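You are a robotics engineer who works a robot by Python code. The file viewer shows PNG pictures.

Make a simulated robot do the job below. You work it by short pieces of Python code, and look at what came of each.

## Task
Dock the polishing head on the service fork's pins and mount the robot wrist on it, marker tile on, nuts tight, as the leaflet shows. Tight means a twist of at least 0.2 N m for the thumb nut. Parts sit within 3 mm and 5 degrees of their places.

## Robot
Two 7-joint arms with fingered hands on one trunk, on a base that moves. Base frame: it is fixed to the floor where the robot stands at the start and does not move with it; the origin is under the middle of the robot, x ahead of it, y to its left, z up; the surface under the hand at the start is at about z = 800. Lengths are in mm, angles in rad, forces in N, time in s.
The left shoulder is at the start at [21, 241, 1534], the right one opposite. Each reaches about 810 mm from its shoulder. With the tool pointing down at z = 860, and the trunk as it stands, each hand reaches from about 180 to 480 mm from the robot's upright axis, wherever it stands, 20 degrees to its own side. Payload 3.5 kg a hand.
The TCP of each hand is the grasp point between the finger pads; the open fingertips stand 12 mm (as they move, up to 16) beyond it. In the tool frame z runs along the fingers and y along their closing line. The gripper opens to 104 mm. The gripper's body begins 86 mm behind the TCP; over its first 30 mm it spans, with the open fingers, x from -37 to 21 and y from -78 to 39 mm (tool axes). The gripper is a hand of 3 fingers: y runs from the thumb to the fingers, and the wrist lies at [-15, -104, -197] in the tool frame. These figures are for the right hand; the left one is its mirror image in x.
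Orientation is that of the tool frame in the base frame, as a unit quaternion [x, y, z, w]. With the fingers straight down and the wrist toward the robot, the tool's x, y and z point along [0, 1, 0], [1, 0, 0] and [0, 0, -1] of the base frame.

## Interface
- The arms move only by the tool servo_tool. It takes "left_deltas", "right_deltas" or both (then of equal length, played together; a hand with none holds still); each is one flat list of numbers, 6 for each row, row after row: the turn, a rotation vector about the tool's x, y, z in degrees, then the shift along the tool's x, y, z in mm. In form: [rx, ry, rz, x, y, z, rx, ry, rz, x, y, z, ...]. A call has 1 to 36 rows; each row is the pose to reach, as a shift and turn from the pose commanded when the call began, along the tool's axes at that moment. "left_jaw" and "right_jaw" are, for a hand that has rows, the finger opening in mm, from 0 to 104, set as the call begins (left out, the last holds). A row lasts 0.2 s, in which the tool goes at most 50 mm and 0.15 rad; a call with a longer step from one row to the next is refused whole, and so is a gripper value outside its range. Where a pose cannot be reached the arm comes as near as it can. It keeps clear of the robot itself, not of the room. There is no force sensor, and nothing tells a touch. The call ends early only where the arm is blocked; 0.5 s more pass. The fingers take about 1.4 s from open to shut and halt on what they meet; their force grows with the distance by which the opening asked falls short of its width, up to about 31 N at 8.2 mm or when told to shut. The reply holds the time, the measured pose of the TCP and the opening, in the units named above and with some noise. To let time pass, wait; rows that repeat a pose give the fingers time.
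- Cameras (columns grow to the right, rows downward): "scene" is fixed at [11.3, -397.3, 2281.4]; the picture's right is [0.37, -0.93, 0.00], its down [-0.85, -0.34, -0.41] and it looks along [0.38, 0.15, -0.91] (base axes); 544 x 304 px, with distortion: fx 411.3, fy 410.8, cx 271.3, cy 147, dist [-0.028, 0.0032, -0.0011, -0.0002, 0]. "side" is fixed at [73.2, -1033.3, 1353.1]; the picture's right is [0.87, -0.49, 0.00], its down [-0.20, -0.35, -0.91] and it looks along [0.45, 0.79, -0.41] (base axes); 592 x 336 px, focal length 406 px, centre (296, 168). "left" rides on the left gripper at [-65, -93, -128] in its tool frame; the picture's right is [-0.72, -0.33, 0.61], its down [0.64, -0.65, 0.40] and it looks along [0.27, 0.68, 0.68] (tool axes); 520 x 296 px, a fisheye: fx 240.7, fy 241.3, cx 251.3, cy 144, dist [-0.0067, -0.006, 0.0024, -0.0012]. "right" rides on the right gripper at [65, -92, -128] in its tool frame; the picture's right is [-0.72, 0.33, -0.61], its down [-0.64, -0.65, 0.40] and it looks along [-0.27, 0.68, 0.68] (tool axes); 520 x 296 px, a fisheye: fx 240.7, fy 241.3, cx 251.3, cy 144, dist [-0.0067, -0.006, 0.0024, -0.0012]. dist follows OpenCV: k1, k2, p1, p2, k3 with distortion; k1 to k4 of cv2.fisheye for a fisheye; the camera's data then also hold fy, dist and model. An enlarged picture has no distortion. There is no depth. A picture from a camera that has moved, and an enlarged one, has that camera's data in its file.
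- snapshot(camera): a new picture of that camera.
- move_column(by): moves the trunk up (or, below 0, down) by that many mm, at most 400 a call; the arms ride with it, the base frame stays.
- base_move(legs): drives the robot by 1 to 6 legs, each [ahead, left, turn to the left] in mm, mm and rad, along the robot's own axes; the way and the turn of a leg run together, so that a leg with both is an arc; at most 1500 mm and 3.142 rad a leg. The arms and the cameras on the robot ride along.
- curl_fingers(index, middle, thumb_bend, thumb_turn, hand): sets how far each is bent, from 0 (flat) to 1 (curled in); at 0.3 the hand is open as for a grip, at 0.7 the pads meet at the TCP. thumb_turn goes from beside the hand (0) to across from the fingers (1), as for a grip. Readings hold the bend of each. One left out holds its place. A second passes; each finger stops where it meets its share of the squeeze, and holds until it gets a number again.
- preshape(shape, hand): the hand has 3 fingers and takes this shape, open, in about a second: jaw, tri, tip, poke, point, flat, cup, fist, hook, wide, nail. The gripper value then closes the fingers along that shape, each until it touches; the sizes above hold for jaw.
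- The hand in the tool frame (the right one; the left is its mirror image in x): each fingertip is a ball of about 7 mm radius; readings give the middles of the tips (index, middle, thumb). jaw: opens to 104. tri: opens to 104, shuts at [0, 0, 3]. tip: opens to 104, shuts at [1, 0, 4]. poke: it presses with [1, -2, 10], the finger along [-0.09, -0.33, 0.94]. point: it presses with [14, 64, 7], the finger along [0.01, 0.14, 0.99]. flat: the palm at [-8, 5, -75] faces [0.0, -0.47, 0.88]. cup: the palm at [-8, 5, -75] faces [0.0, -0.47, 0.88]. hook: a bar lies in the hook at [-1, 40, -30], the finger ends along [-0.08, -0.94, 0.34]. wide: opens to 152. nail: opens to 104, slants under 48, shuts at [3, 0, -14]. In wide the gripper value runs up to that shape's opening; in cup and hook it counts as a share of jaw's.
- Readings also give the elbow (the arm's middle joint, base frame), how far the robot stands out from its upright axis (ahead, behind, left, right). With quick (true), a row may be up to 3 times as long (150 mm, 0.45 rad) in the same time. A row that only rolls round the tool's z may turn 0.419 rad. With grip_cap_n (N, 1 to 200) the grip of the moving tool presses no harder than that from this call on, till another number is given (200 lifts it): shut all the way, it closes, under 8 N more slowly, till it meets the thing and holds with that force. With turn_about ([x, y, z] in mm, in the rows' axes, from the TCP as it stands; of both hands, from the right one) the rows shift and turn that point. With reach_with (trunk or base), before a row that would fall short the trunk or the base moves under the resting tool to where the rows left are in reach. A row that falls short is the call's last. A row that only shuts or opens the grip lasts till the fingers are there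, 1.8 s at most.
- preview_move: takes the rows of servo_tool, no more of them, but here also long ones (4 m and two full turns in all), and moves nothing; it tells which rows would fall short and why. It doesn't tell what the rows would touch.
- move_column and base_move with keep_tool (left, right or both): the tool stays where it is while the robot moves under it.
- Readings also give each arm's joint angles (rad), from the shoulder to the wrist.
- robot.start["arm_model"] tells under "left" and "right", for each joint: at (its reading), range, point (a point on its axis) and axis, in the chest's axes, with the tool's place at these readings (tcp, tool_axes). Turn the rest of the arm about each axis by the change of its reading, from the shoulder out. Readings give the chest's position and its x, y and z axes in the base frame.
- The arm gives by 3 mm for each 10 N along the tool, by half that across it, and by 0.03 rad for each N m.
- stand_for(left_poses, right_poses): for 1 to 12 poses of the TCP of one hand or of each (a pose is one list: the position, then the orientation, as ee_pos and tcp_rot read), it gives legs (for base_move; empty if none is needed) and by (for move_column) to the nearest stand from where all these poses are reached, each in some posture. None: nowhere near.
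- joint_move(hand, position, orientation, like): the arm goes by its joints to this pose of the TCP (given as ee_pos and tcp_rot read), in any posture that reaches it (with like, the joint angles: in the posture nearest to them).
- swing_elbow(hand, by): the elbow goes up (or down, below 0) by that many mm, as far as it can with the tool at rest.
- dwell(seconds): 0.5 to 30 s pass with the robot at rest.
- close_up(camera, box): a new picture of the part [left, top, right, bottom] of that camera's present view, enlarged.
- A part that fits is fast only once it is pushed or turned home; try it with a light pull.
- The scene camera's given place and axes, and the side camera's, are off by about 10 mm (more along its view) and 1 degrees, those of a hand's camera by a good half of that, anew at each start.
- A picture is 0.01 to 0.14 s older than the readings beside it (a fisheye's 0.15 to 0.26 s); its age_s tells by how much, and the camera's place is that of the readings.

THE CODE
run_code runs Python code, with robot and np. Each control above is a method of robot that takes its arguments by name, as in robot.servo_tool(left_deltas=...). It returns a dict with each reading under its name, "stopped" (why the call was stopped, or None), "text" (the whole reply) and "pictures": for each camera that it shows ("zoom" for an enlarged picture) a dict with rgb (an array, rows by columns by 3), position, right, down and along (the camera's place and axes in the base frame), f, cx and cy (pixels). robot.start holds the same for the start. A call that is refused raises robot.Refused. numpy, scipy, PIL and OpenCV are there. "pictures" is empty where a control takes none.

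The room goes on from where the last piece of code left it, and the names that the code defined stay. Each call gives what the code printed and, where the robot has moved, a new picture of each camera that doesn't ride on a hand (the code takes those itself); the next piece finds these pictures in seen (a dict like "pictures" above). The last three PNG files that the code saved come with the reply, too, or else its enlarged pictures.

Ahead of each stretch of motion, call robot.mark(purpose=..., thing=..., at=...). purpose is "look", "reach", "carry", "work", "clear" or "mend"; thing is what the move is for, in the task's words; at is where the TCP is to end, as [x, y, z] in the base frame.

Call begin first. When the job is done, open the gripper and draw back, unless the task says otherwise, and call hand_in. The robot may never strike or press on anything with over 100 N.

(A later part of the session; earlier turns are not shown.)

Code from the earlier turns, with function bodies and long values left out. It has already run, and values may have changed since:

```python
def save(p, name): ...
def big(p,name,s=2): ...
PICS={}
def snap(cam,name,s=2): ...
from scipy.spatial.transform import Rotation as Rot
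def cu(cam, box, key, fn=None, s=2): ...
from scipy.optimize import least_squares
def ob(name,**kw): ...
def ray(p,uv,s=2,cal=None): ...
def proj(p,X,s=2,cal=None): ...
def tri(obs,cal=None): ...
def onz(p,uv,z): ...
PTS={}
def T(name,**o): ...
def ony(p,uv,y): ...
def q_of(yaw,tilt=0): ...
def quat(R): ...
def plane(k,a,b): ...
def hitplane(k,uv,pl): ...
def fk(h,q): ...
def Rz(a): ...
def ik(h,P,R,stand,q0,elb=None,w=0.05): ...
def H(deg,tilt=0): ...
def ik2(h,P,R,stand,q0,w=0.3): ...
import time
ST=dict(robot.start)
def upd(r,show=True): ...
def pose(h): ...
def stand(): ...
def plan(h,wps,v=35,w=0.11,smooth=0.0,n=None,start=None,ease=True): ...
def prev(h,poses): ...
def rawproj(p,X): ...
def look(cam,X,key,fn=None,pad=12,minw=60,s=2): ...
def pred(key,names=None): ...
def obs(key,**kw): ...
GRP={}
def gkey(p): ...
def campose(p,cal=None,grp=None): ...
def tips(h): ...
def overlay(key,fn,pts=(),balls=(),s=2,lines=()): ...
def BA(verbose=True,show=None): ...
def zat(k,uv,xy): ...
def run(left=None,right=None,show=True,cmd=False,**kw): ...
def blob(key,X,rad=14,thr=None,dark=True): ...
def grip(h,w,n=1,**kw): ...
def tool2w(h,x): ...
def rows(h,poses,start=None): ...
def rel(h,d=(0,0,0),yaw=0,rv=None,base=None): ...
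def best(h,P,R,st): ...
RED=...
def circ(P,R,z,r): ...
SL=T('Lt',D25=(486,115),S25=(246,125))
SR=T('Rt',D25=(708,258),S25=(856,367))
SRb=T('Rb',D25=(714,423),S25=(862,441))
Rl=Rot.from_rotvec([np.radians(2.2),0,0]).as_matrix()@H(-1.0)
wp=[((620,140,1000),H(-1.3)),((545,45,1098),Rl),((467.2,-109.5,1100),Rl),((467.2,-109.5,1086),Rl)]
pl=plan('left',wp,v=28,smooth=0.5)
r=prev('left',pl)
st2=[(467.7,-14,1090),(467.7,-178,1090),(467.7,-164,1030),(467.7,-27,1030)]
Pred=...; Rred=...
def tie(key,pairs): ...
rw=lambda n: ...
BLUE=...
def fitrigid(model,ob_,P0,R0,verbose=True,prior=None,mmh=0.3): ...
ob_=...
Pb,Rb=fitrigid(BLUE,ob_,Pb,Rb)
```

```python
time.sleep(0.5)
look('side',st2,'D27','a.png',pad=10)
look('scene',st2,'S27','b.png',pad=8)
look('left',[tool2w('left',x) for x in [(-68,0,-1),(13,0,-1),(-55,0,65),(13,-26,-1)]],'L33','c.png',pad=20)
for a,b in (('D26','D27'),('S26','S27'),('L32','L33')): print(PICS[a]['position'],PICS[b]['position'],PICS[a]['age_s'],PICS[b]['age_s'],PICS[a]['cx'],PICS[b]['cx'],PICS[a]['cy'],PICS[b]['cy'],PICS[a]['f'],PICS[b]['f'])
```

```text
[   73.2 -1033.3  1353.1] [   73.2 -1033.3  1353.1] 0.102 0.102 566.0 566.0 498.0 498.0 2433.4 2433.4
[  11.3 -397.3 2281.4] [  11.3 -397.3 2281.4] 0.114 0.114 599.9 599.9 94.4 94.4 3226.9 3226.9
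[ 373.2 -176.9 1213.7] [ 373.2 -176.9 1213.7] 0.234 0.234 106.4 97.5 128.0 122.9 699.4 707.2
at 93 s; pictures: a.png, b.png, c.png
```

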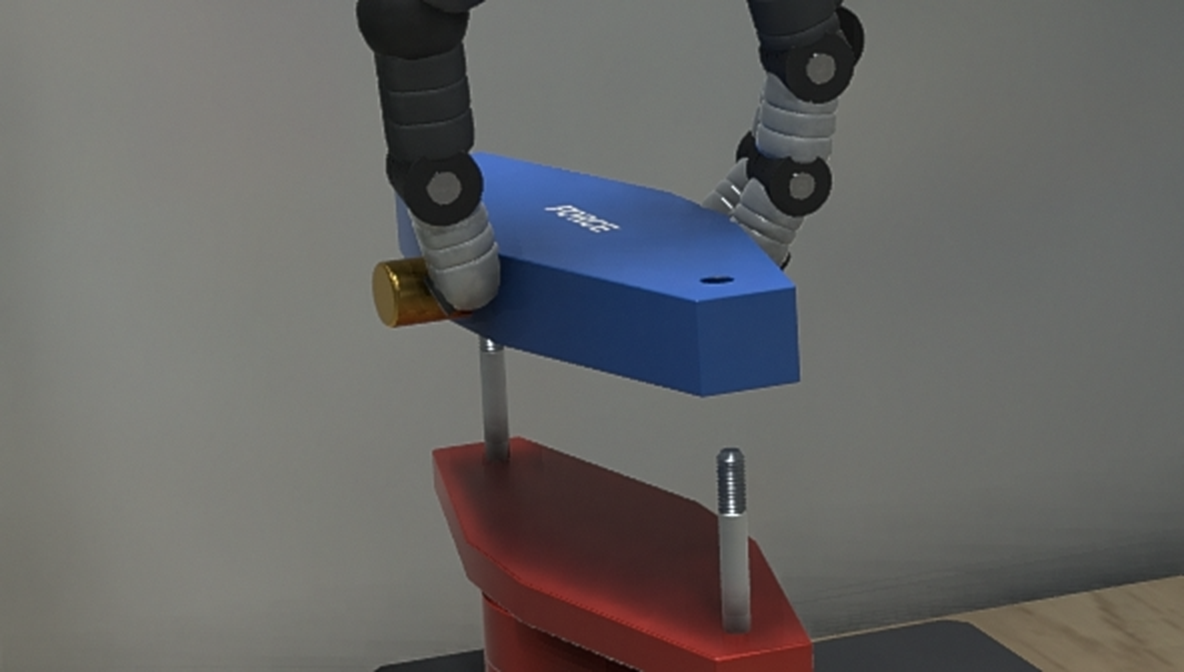

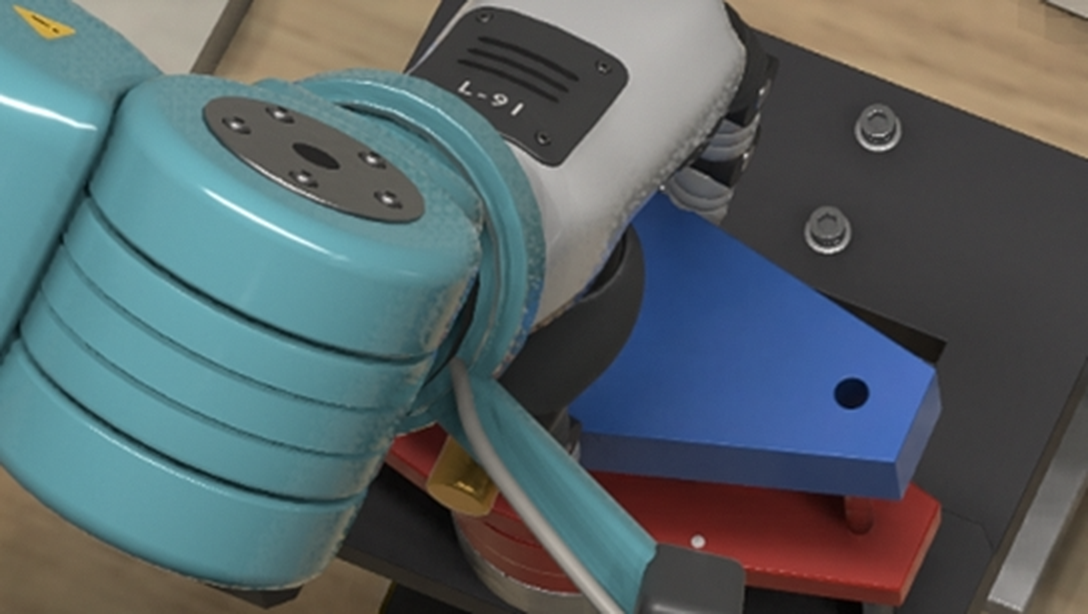

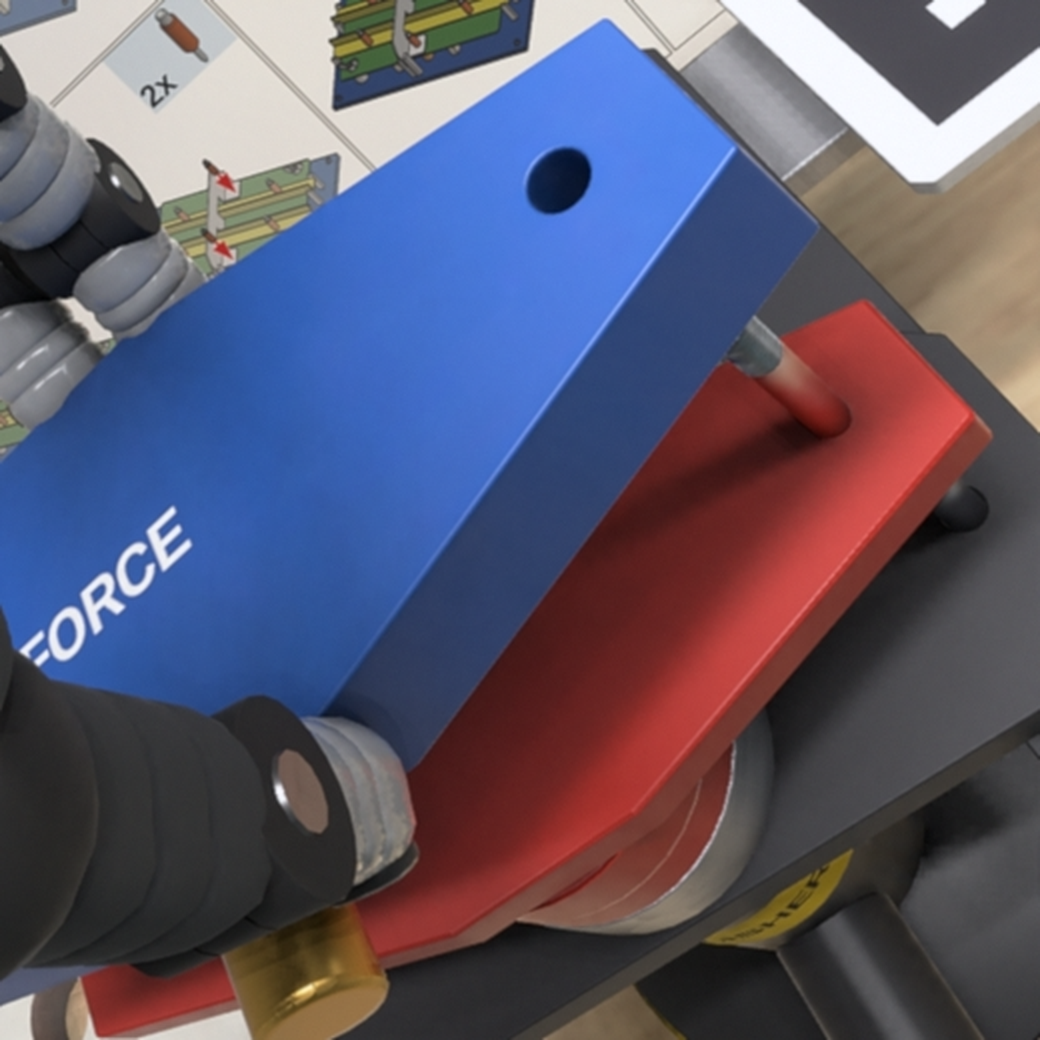

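```python
for n in('cNRb','cFRb','cNLb'): BLUE[n]=BLUE[n][:2]+(-19.6,)
GRP[gkey(PICS['L32'])]=np.zeros(6)
Pb,Rb=fitrigid(BLUE,{k:ob_[k] for k in('D26','S26')},Pb,Rb)
print({n:(proj('L32',Pb+Rb@np.array(BLUE[n]))-uv).round().tolist() for n,uv in ob_['L32'].items()})
print({n:(proj('L32',X)-uv).round().tolist() for n,(X,uv) in enumerate([(SRb,(838,424)),(rw('cFR'),(876,310)),(rw('cNR'),(982,421)),(rw('fNR'),(650,818))])})
P2,R2=fitrigid(BLUE,ob_,Pb,Rb,mmh=0.6)
```

```text
P [ 464.32  -97.16 1087.4 ] yaw -0.06 up [0.36 2.67] res 1.1 sd [0.12 0.32 0.13] [0.18 0.19 0.16]
   D26 {'hR': [1.0, 1.0], 'cNR': [-0.0, -1.0], 'cFR': [2.0, -1.0], 'cNRb': [-1.0, -1.0], 'cFRb': [-0.0, 1.0], 'cFL': [-1.0, -0.0], 'fFL': [1.0, -0.0], 'conn': [1.0, 1.0]}
   S26 {'hR': [-0.0, -0.0], 'cNR': [-1.0, 0.0], 'cFR': [2.0, 0.0], 'cNRb': [-1.0, 1.0]}
{'hR': [20.0, 2.0], 'cFR': [17.0, 0.0], 'cNR': [24.0, 1.0], 'cNRb': [23.0, 2.0]}
{0: [-7.0, -6.0], 1: [-8.0, -11.0], 2: [-6.0, -7.0], 3: [-14.0, -1.0]}
P [ 464.43  -96.95 1087.36] yaw -0.04 up [0.37 2.68] res 3.3 sd [0.12 0.32 0.13] [0.18 0.18 0.16]
   D26 {'hR': [1.0, 1.0], 'cNR': [-0.0, -1.0], 'cFR': [2.0, -1.0], 'cNRb': [-0.0, -1.0], 'cFRb': [-0.0, 1.0], 'cFL': [-1.0, -0.0], 'fFL': [1.0, -0.0], 'conn': [1.0, 1.0]}
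   S26 {'hR': [-1.0, -1.0], 'cNR': [-1.0, -1.0], 'cFR': [1.0, -1.0], 'cNRb': [-2.0, 1.0]}
   L32 {'hR': [18.0, 3.0], 'cFR': [15.0, 1.0], 'cNR': [21.0, 2.0], 'cNRb': [20.0, 3.0]}
at 93 s; pictures: none, as the robot has not moved
```

```python
def retarget(h,Pc,Rc,Pt,Rt):
    P,R=pose(h); Q=Rt@Rc.T
    return (Pt+Q@(P-Pc),Q@R)
SC=(SL+SR)/2; YS=-1.38
tg=retarget('left',Pb,Rb,np.array([SC[0],SC[1],1054.3+3+19.6]),Rz(np.radians(YS))); print(tg[0])
pl=plan('left',[tg],n=4); prev('left',pl)
run(left=pl); print(ST['left_fingertips'])
look('side',st2,'D28','a.png',pad=10)
look('scene',st2,'S28','b.png',pad=8)
```

```text
[ 467.33 -108.77 1075.3 ]
every row is in reach
left fingertips at the last pose, as now bent (base frame): [[499.0, -116.0, 1071.0], [501.0, -98.0, 1072.0], [436.0, -107.0, 1072.0]]
t 94.0 stopped None
left [ 468.1 -108.2 1075.1] hd -2.77 z [  0.9   8.6 -99.6] w 42.0 q [ 1.22  0.93 -1.58  2.33  0.55 -1.67  1.68] elb [ 393.  173. 1303.]
right [ 204.4 -607.  1038.9] hd -20.20 z [   0.    0. -100.] w 103.9 q [ 0.11  1.57 -0.76  2.46  0.31 -0.91  1.38] elb [-108. -717. 1360.]
[[-7.3, 29.8, 4.6], [10.8, 31.2, 4.4], [-1.5, -32.7, 3.2]]
at 94 s; pictures: scene, side, a.png, b.png
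```

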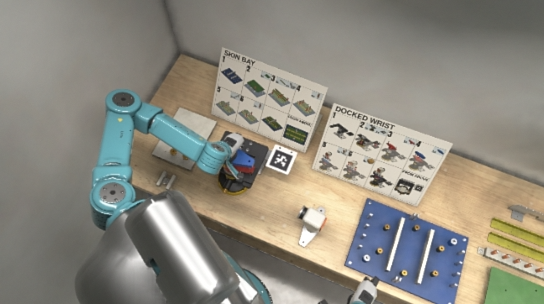

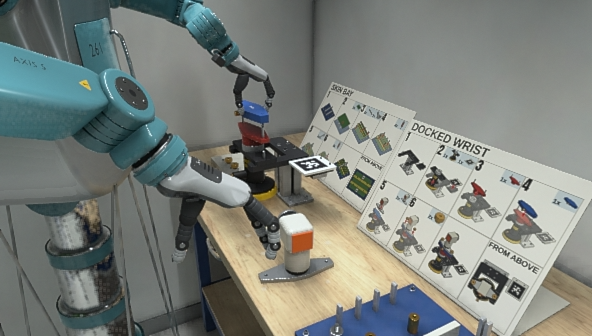

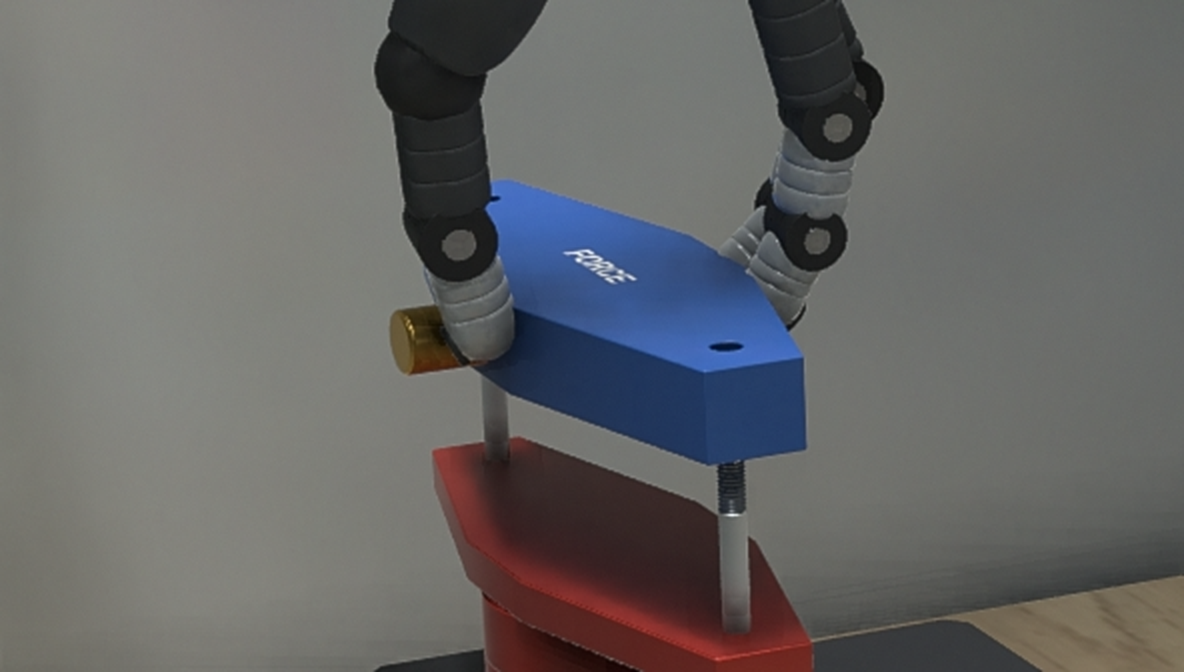

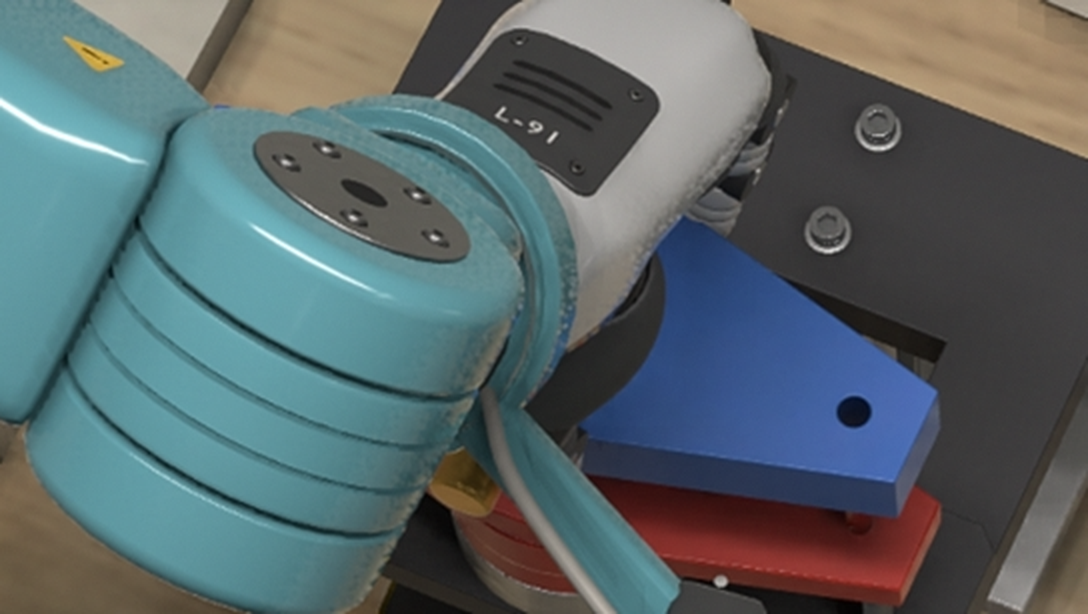

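```python
ob_={'D28':dict(hR=(726,346),cNR=(704,372),cFR=(803,357),cNRb=(708,465),cFRb=(806,448),cFL=(508,180),fFL=(691,237),conn=(402,342)),'S28':dict(hR=(854,411),cNR=(895,483),cFR=(937,391),cNRb=(899,517))}
Pb,Rb=fitrigid(BLUE,ob_,Pb,Rb)
eL=SL-(Pb+Rb@[0,68.2,-19.6]); eR=SR-(Pb+Rb@[0,-68.2,-19.6]); print(eL,eR)
if max(np.hypot(*eL[:2]),np.hypot(*eR[:2]))<1.6:
    t1=retarget('left',Pb,Rb,np.array([SC[0],SC[1],Pb[2]-1]),Rz(np.radians(YS)))
    t2=(t1[0]-[0,0,9],t1[1])
    run(left=plan('left',[t1],n=1)+plan('left',[t2],start=t1,v=3)); print(ST['left_fingertips'])
    look('side',st2,'D29','a.png',pad=10)
    look('scene',st2,'S29','b.png',pad=8)
```

```text
P [ 467.89  -96.61 1076.28] yaw -1.50 up [-0.02  0.07] res 1.4 sd [0.13 0.34 0.11] [0.16 0.19 0.16]
   D28 {'hR': [1.0, 0.0], 'cNR': [0.0, -1.0], 'cFR': [1.0, -1.0], 'cNRb': [-0.0, -0.0], 'cFRb': [0.0, 1.0], 'cFL': [-0.0, 0.0], 'fFL': [0.0, -1.0], 'conn': [-0.0, 1.0]}
   S28 {'hR': [-0.0, 1.0], 'cNR': [-1.0, -1.0], 'cFR': [1.0, 0.0], 'cNRb': [-2.0, 2.0]}
[-0.1   0.66 -2.39] [ 0.18  0.61 -2.31]
t 95.5 stopped None
left [ 468.6 -107.5 1065.3] hd -2.29 z [  1.    8.5 -99.6] w 42.0 q [ 1.2   0.93 -1.59  2.31  0.53 -1.66  1.69] elb [ 389.  172. 1297.]
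right [ 204.3 -607.  1038.9] hd -20.20 z [   0.    0. -100.] w 103.9 q [ 0.11  1.57 -0.76  2.46  0.31 -0.91  1.38] elb [-108. -717. 1360.]
[[-7.3, 29.8, 4.6], [10.8, 31.2, 4.4], [-1.5, -32.7, 3.2]]
at 96 s; pictures: scene, side, a.png, b.png
```

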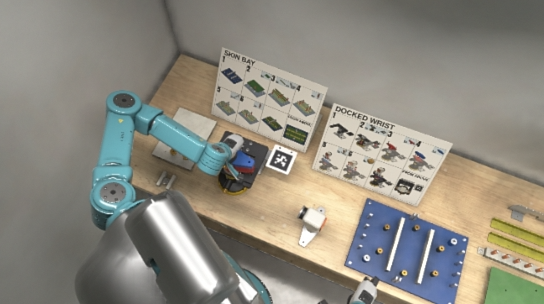

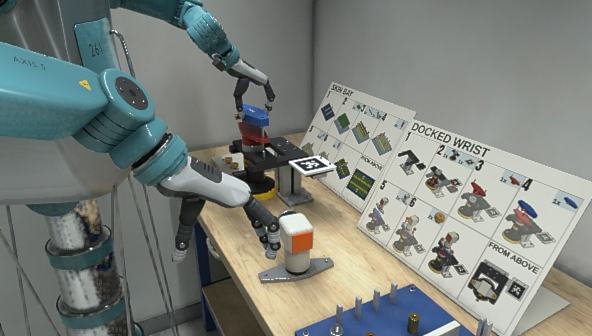

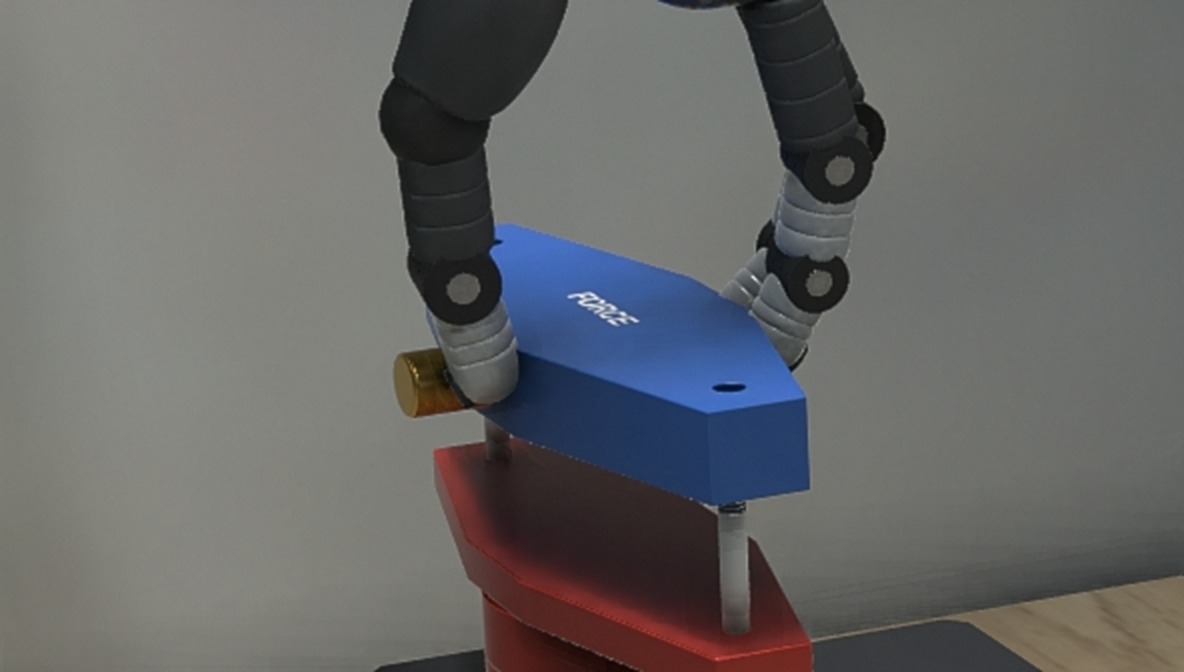

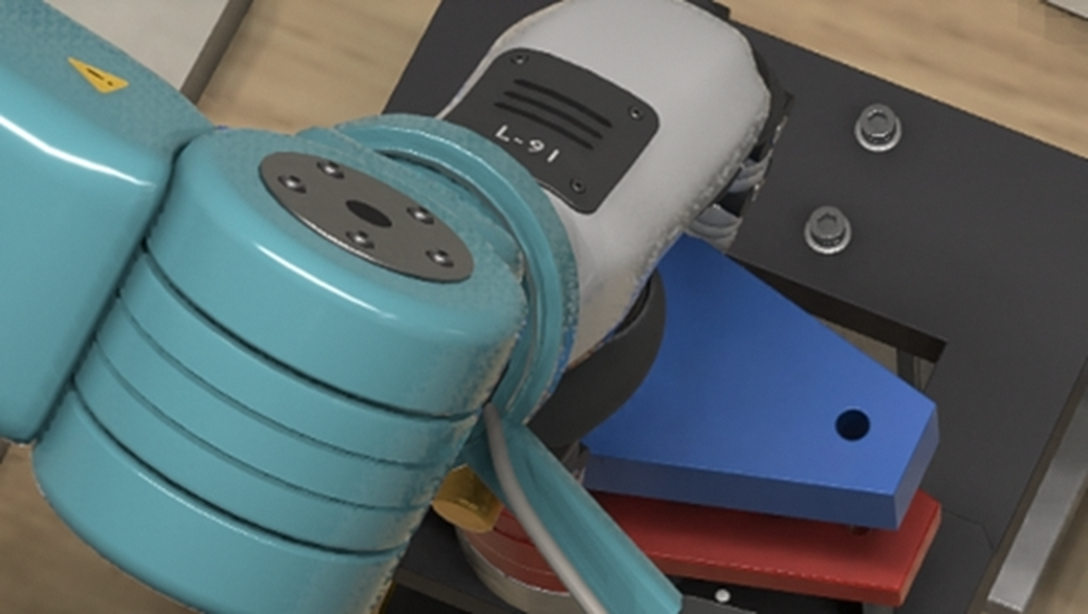

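```python
run(left=plan('left',[rel('left',(0,-0.2,-17))],v=5)); print(ST['left_fingertips'])
st3=[(467.7,-14,1070),(467.7,-178,1070),(467.7,-164,1005),(467.7,-27,1005)]
look('side',st3,'D30','a.png',pad=10)
look('scene',st3,'S30','b.png',pad=8)
```

```text
t 97.0 stopped None
left [ 469.6 -106.6 1047.4] hd -2.21 z [  1.    8.5 -99.6] w 41.9 q [ 1.16  0.92 -1.61  2.28  0.47 -1.63  1.7 ] elb [ 385.  171. 1289.]
right [ 204.4 -607.  1038.9] hd -20.20 z [   0.    0. -100.] w 103.9 q [ 0.11  1.57 -0.76  2.46  0.31 -0.91  1.38] elb [-108. -717. 1360.]
[[-7.3, 29.8, 4.6], [10.8, 31.2, 4.4], [-1.5, -32.7, 3.2]]
at 97 s; pictures: scene, side, a.png, b.png
```

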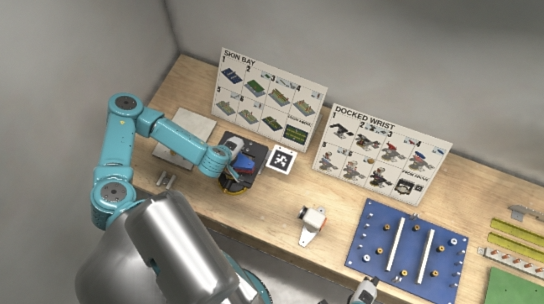

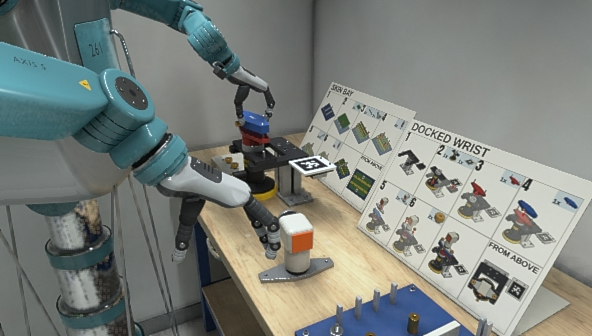

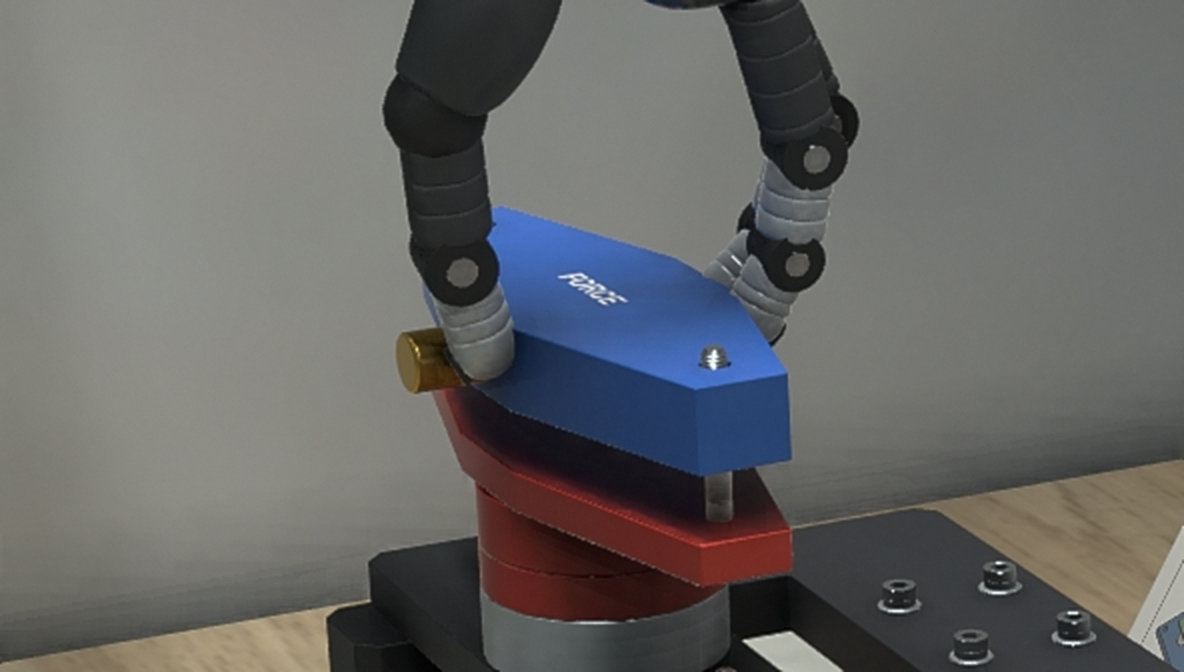

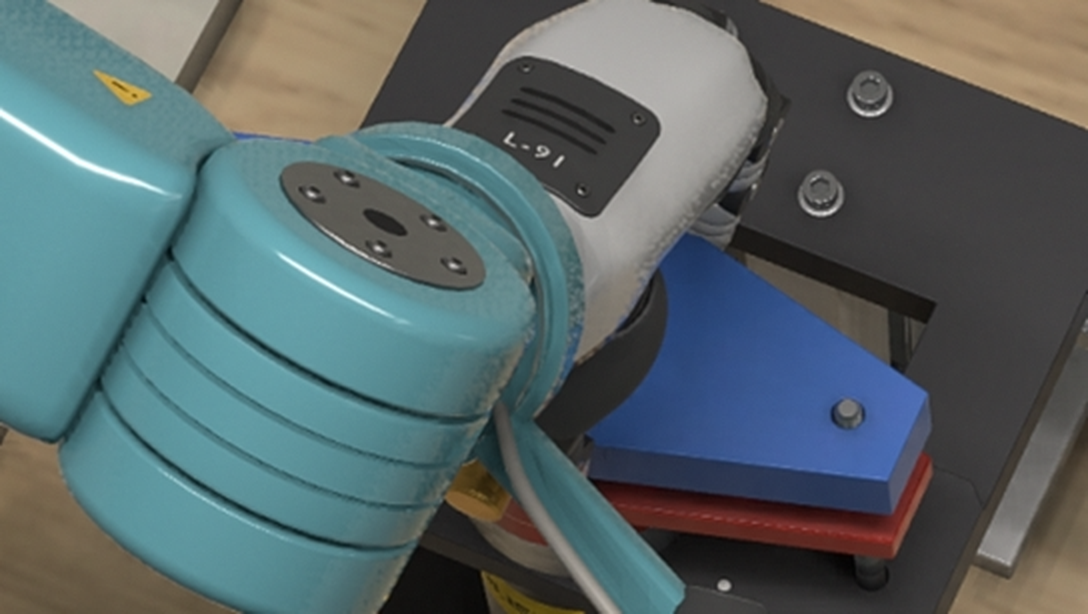

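```python
run(left=plan('left',[rel('left',(0,0,-16.3))],v=5))
look('side',st3,'D31','a.png',pad=10)
wc=(PTS['wN']+PTS['wF'])/2; print(wc)
wb=[wc+np.array(x) for x in [(-85,10,0),(85,-10,0),(0,50,135),(0,-50,135)]]
look('scene',wb,'S31','b.png',pad=8)
look('right',wb,'R8','c.png',pad=8); pred('R8',['wN','wF']); pred('S31',['wN','wF'])
```

```text
t 98.4 stopped None
left [ 470.  -107.3 1033.3] hd -2.21 z [  1.    8.5 -99.6] w 41.9 q [ 1.13  0.91 -1.63  2.25  0.44 -1.61  1.71] elb [ 385.  170. 1280.]
right [ 204.1 -607.1 1038.9] hd -20.20 z [   0.    0. -100.] w 103.9 q [ 0.11  1.57 -0.76  2.46  0.31 -0.91  1.38] elb [-108. -717. 1360.]
[ 415.24 -426.51  809.76]
R8 f 618.0 {'wN': (424, 913), 'wF': (750, 641)}
S31 f 2239.5 {'wN': (404, 482), 'wF': (598, 139)}
at 98 s; pictures: scene, side, a.png, b.png, c.png
```

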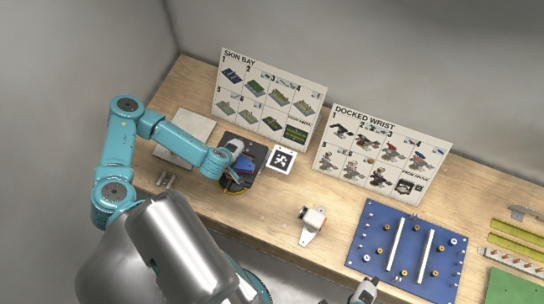

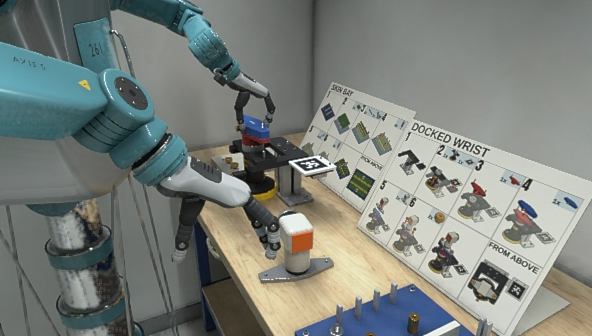

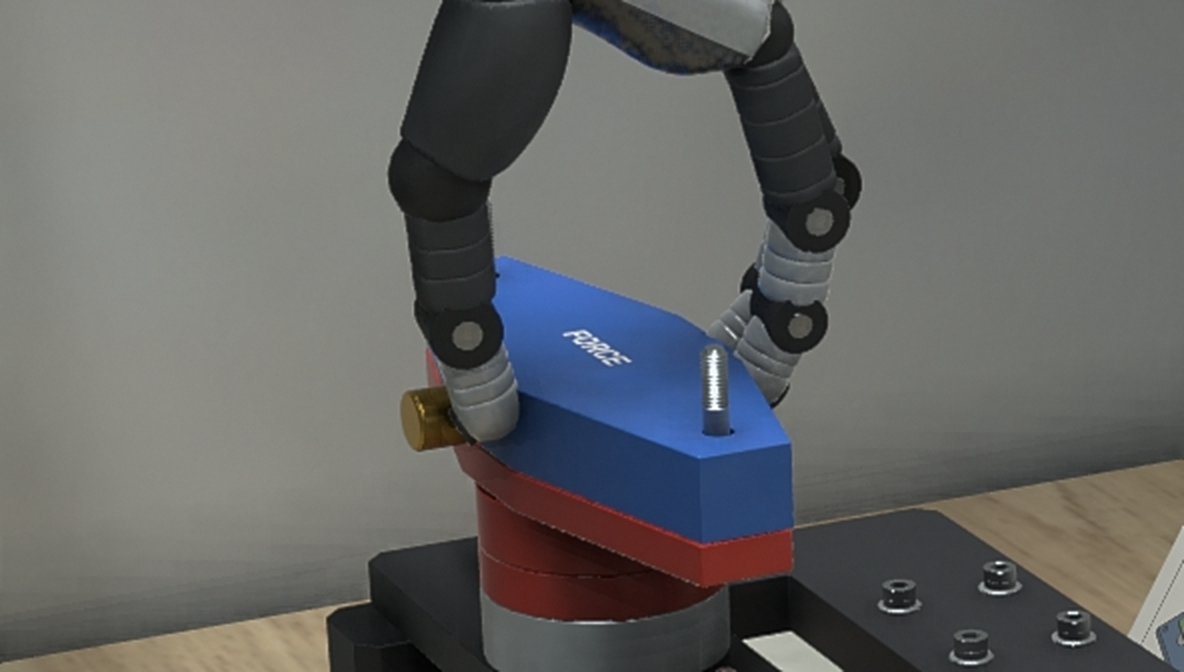

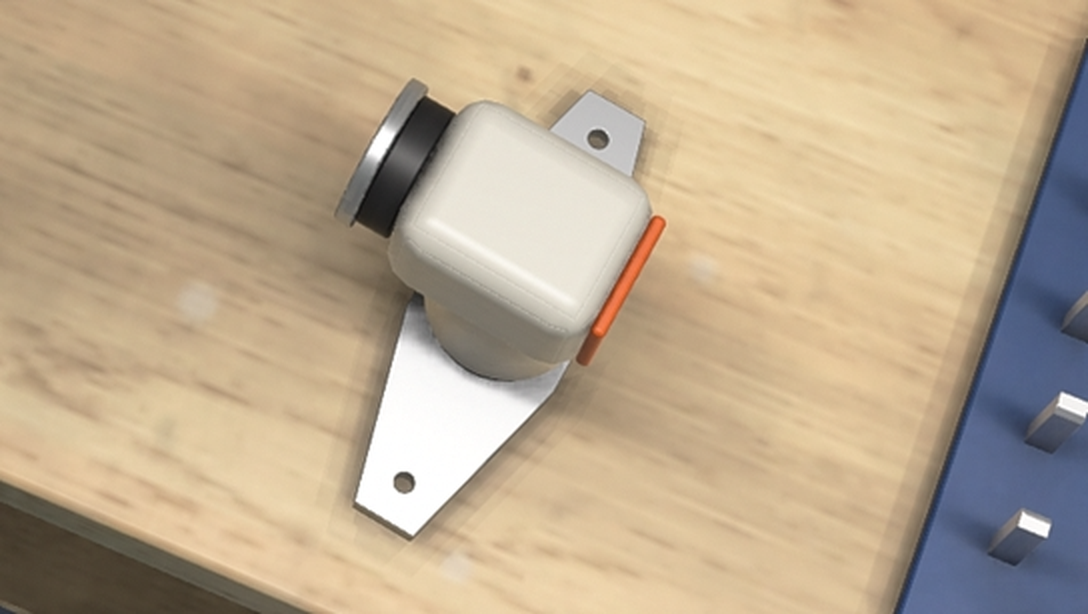

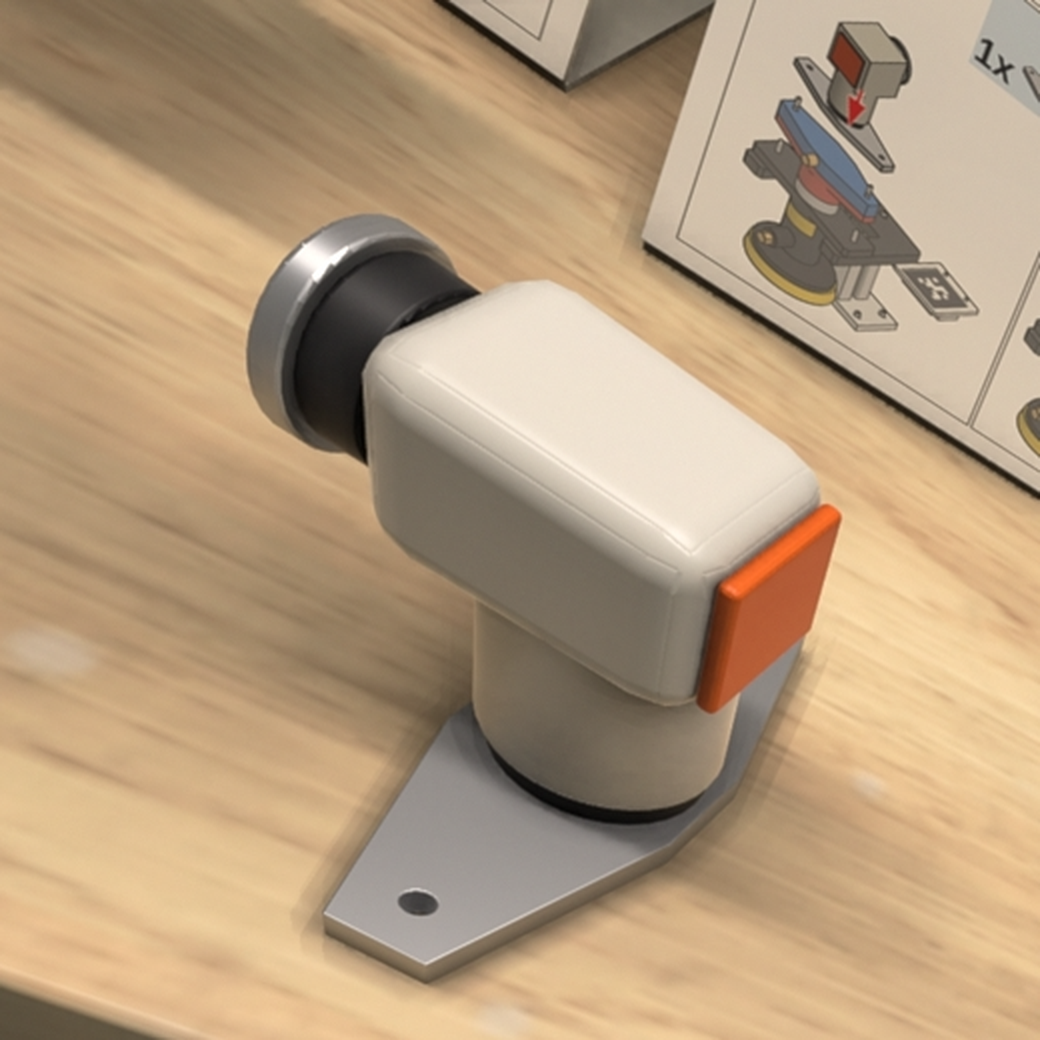

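```python
robot.mark(purpose='clear',thing='blue force plate',at=[470,-107,1085])
grip('left',76)
obs('R8',wN=(418,902)); BA(verbose=False,show=['wN','wF'])
wc=(PTS['wN']+PTS['wF'])/2; ya=np.arctan2(*(PTS['wF']-PTS['wN'])[[1,0]]); Rw=Rz(ya); print(wc,np.degrees(ya))
L=lambda X:print('   local',Rw.T@(X-wc))
L(T('oTN',S5=(641,345),D3=(572,240),R8=(731,592)))
L(T('oTF',S5=(704,230),D3=(727,209),R8=(833,511)))
L(T('oBN',S5=(624,373),D3=(573,376),R8=(710,707)))
L(T('cNr',S5=(448,553),D3=(324,593),R8=(428,964)))
L(T('cNl',S5=(388,520),D3=(303,542),R8=(323,913)))
L(T('cFr',S5=(689,127),D3=(900,461),R6=(551,93)))
L(T('cFl',S5=(631,93),D3=(868,415),R6=(461,63)))
L(T('cNrb',D3=(326,620),R8=(427,983)))
def box(c,R,lo,hi):
    V=[c+R@np.array([x,y,z]) for z in(lo[2],hi[2]) for x,y in[(lo[0],lo[1]),(hi[0],lo[1]),(hi[0],hi[1]),(lo[0],hi[1])]]
    return [V[:4]+V[:1],V[4:]+V[4:5]]+[[V[i],V[i+4]] for i in range(4)]
bx=box(wc,Rw,(-29,-34,62),(29,34,122))
overlay('S31','a.png',lines=bx); overlay('D3','b.png',lines=bx); overlay('R6','c.png',lines=bx)
```

```text
t 100.1 stopped None
left [ 468.  -108.7 1031.3] hd -2.21 z [  1.    8.5 -99.6] w 78.8 q [ 1.13  0.9  -1.63  2.25  0.43 -1.6   1.71] elb [ 382.  168. 1282.]
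right [ 204.1 -607.2 1038.9] hd -20.20 z [   0.    0. -100.] w 103.9 q [ 0.11  1.57 -0.76  2.46  0.31 -0.91  1.38] elb [-108. -717. 1360.]
[[-6.3, 46.0, 2.7], [11.2, 45.0, 3.6], [-0.8, -49.4, 3.0]] [0.4, 0.41, 0.4, 0.98]
wN [ 348.23 -414.83  809.87] sd [0.56 0.64 0.67] {}
wF [ 482.49 -437.6   809.84] sd [0.58 0.67 0.67] {}
k_li [ 743.01  209.17 1022.7 ] sd [0.61 0.56 0.64] {'D7': 3.1, 'L8': 6.2}
pLa [428.69 -12.8  950.37] sd [0.38 0.39 0.59] {'S8': 9.9}
pLb [433.91  -8.14 950.38] sd [0.38 0.39 0.59] {'S8': 6.1}
pLc [428.11 -33.48 950.4 ] sd [0.38 0.38 0.59] {'S8': 5.5}
[ 415.36 -426.22  809.85] -9.628082037357515
oTN [ 389.29 -454.49  916.18] {'S5': 1.0, 'D3': 0.9, 'R8': 2.2}
   local [-20.97 -32.23 106.33]
oTF [ 429.78 -461.28  916.32] {'S5': 1.0, 'D3': 1.1, 'R8': 2.0}
   local [ 20.08 -32.16 106.47]
oBN [ 390.2  -454.37  875.99] {'S5': 0.6, 'D3': 2.4, 'R8': 2.1}
   local [-20.1  -31.97  66.14]
cNr [ 333.54 -423.22  808.72] {'S5': 1.2, 'D3': 2.2, 'R8': 1.1}
   local [-81.18 -10.73  -1.13]
cNl [ 336.71 -401.92  809.02] {'S5': 0.4, 'D3': 0.4, 'R8': 1.2}
   local [-81.61  10.8   -0.83]
cFr [ 494.41 -450.83  808.99] {'S5': 0.6, 'D3': 0.8, 'R6': 1.4}
   local [ 82.05 -11.05  -0.86]
cFl [ 497.96 -429.43  809.38] {'S5': 0.5, 'D3': 0.2, 'R6': 0.7}
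   local [81.97 10.65 -0.47]
cNrb [ 333.29 -423.18  799.86] {'D3': 0.4, 'R8': 0.4}
   local [-81.42 -10.73  -9.99]
at 100 s; pictures: scene, side, a.png, b.png, c.png
```

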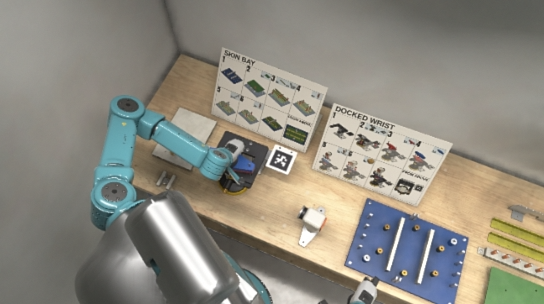

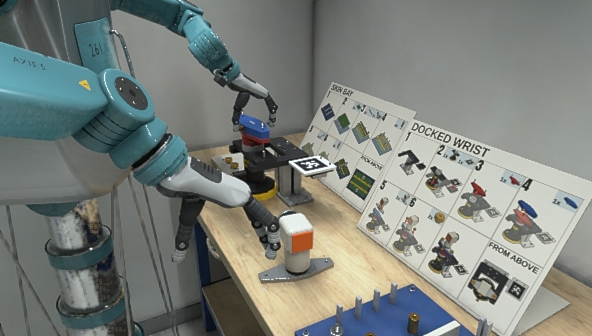

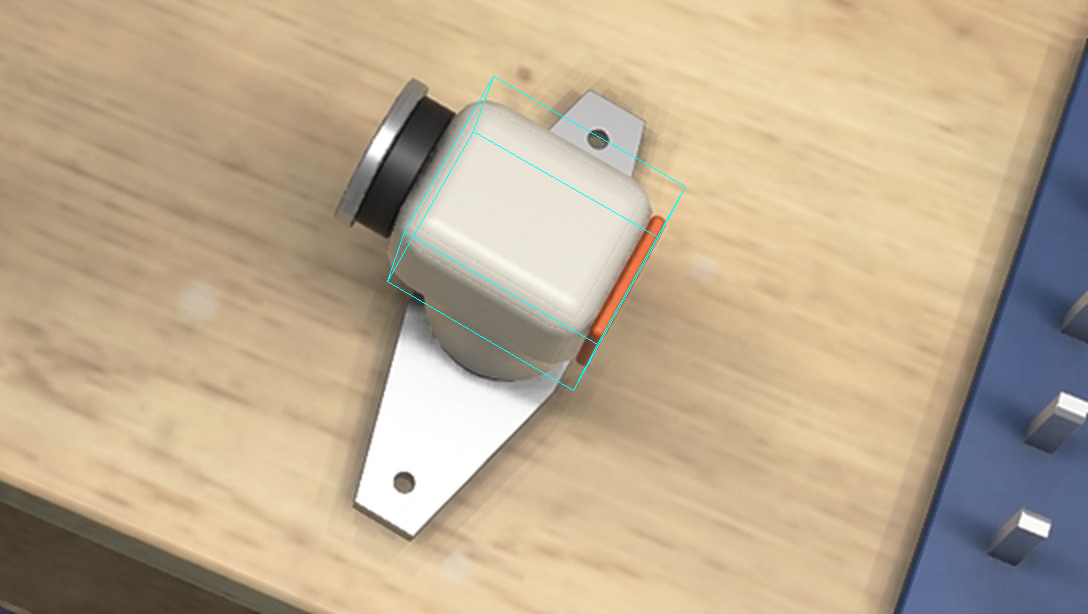

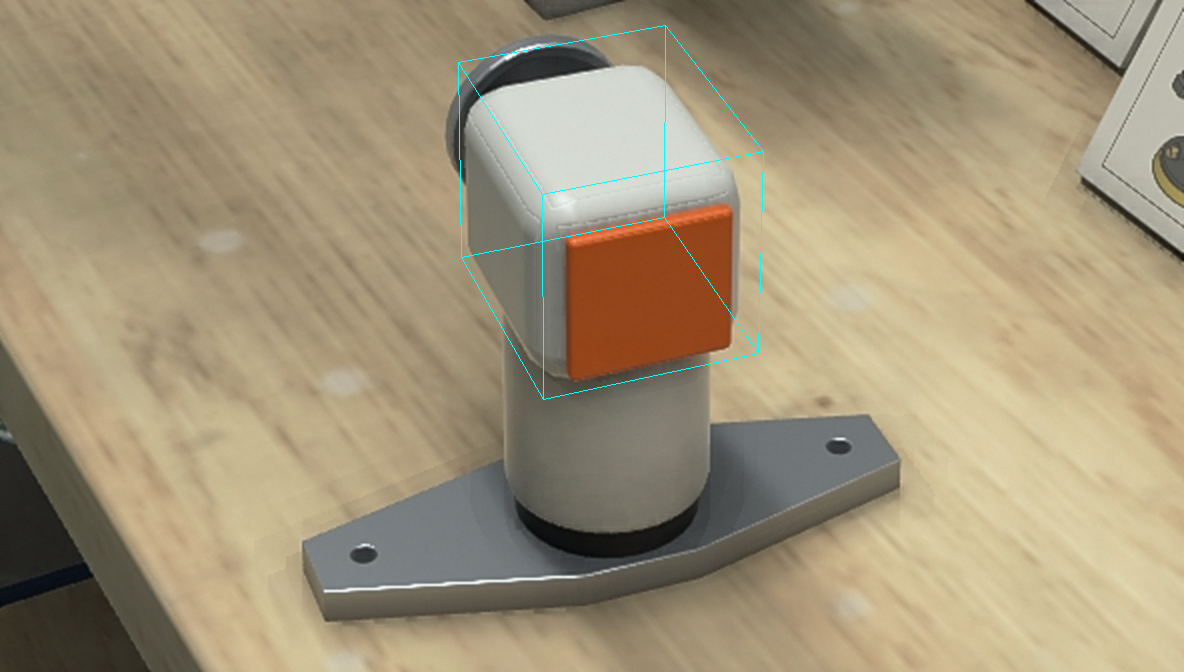

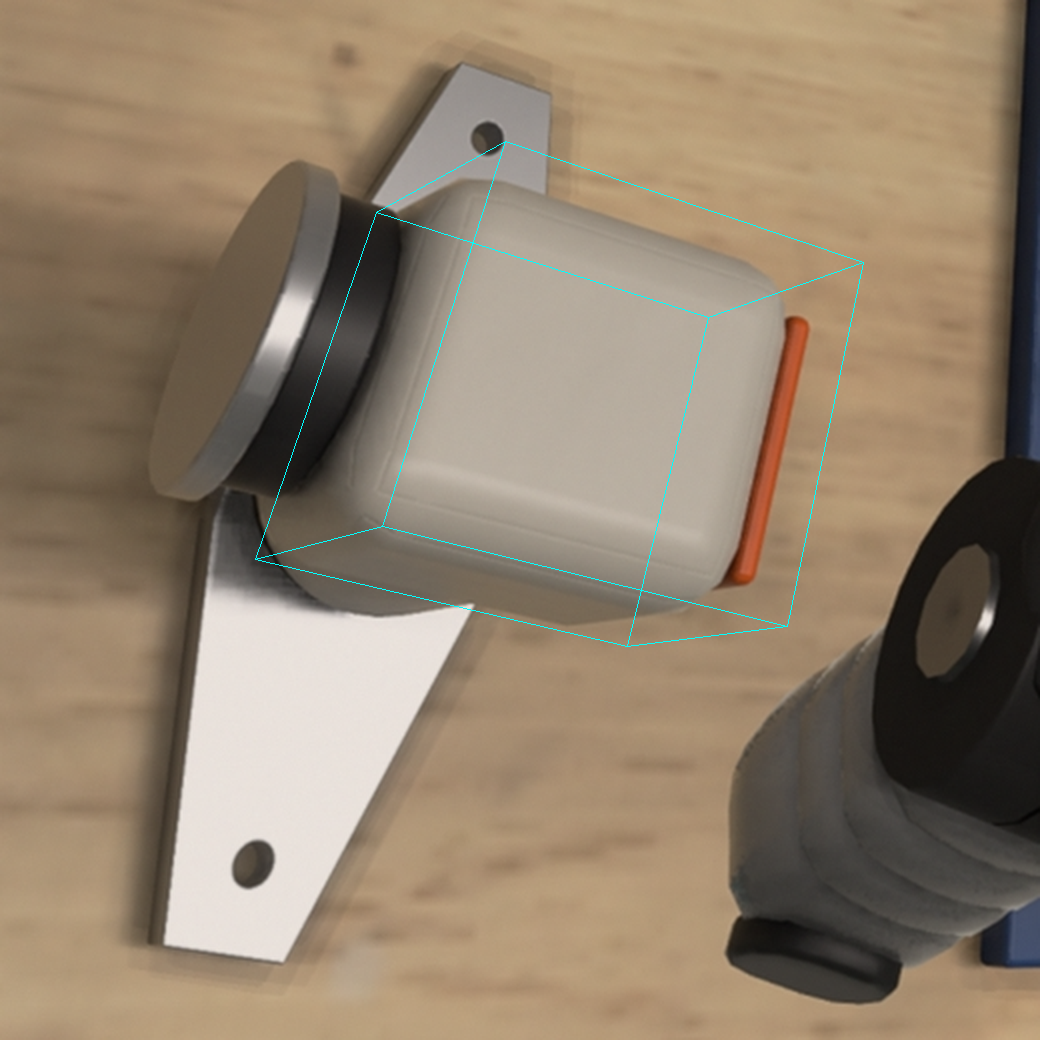

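```python
G=wc+Rw@np.array([0,6,0]); hdw=np.degrees(ya)
wp=[((468,-110,1082),H(-2)),((450,-270,1075),H(-6)),((G[0],G[1],1020),H(hdw)),((G[0],G[1],955),H(hdw))]
pl=plan('left',wp,v=34,smooth=0.6); print(len(pl)); r=prev('left',pl+plan('left',[((G[0],G[1],903),H(hdw))],start=pl[-1],v=20))
assert 'every row' in r['text']
robot.mark(purpose='reach',thing='robot wrist',at=[G[0],G[1],903])
run(left=pl,left_jaw=80); print(ST['left_fingertips'])
look('side',wb+[wc+[0,0,170]],'D32',pad=6); overlay('D32','a.png',pts=['wN','wF'],balls=[(t,7) for t in tips('left')])
look('side',st3,'D33','b.png',pad=10)
look('scene',st3,'S33','c.png',pad=8)
```

```text
15
every row is in reach
left fingertips at the last pose, as now bent (base frame): [[461.0, -433.0, 899.0], [462.0, -416.0, 899.0], [368.0, -411.0, 901.0]]
t 103.6 stopped None
left [ 414.6 -419.7  956.5] hd -9.98 z [  -0.7    0.2 -100. ] w 80.0 q [ 1.02 -0.1  -1.63  1.26  0.36 -1.46  1.69] elb [ 346. -114. 1212.]
right [ 204.2 -607.1 1039. ] hd -20.20 z [   0.    0. -100.] w 103.9 q [ 0.11  1.57 -0.76  2.46  0.31 -0.91  1.38] elb [-108. -717. 1360.]
[[-5.7, 47.1, 3.5], [10.8, 46.5, 4.4], [-0.2, -48.6, 3.2]]
at 104 s; pictures: scene, side, a.png, b.png, c.png
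```

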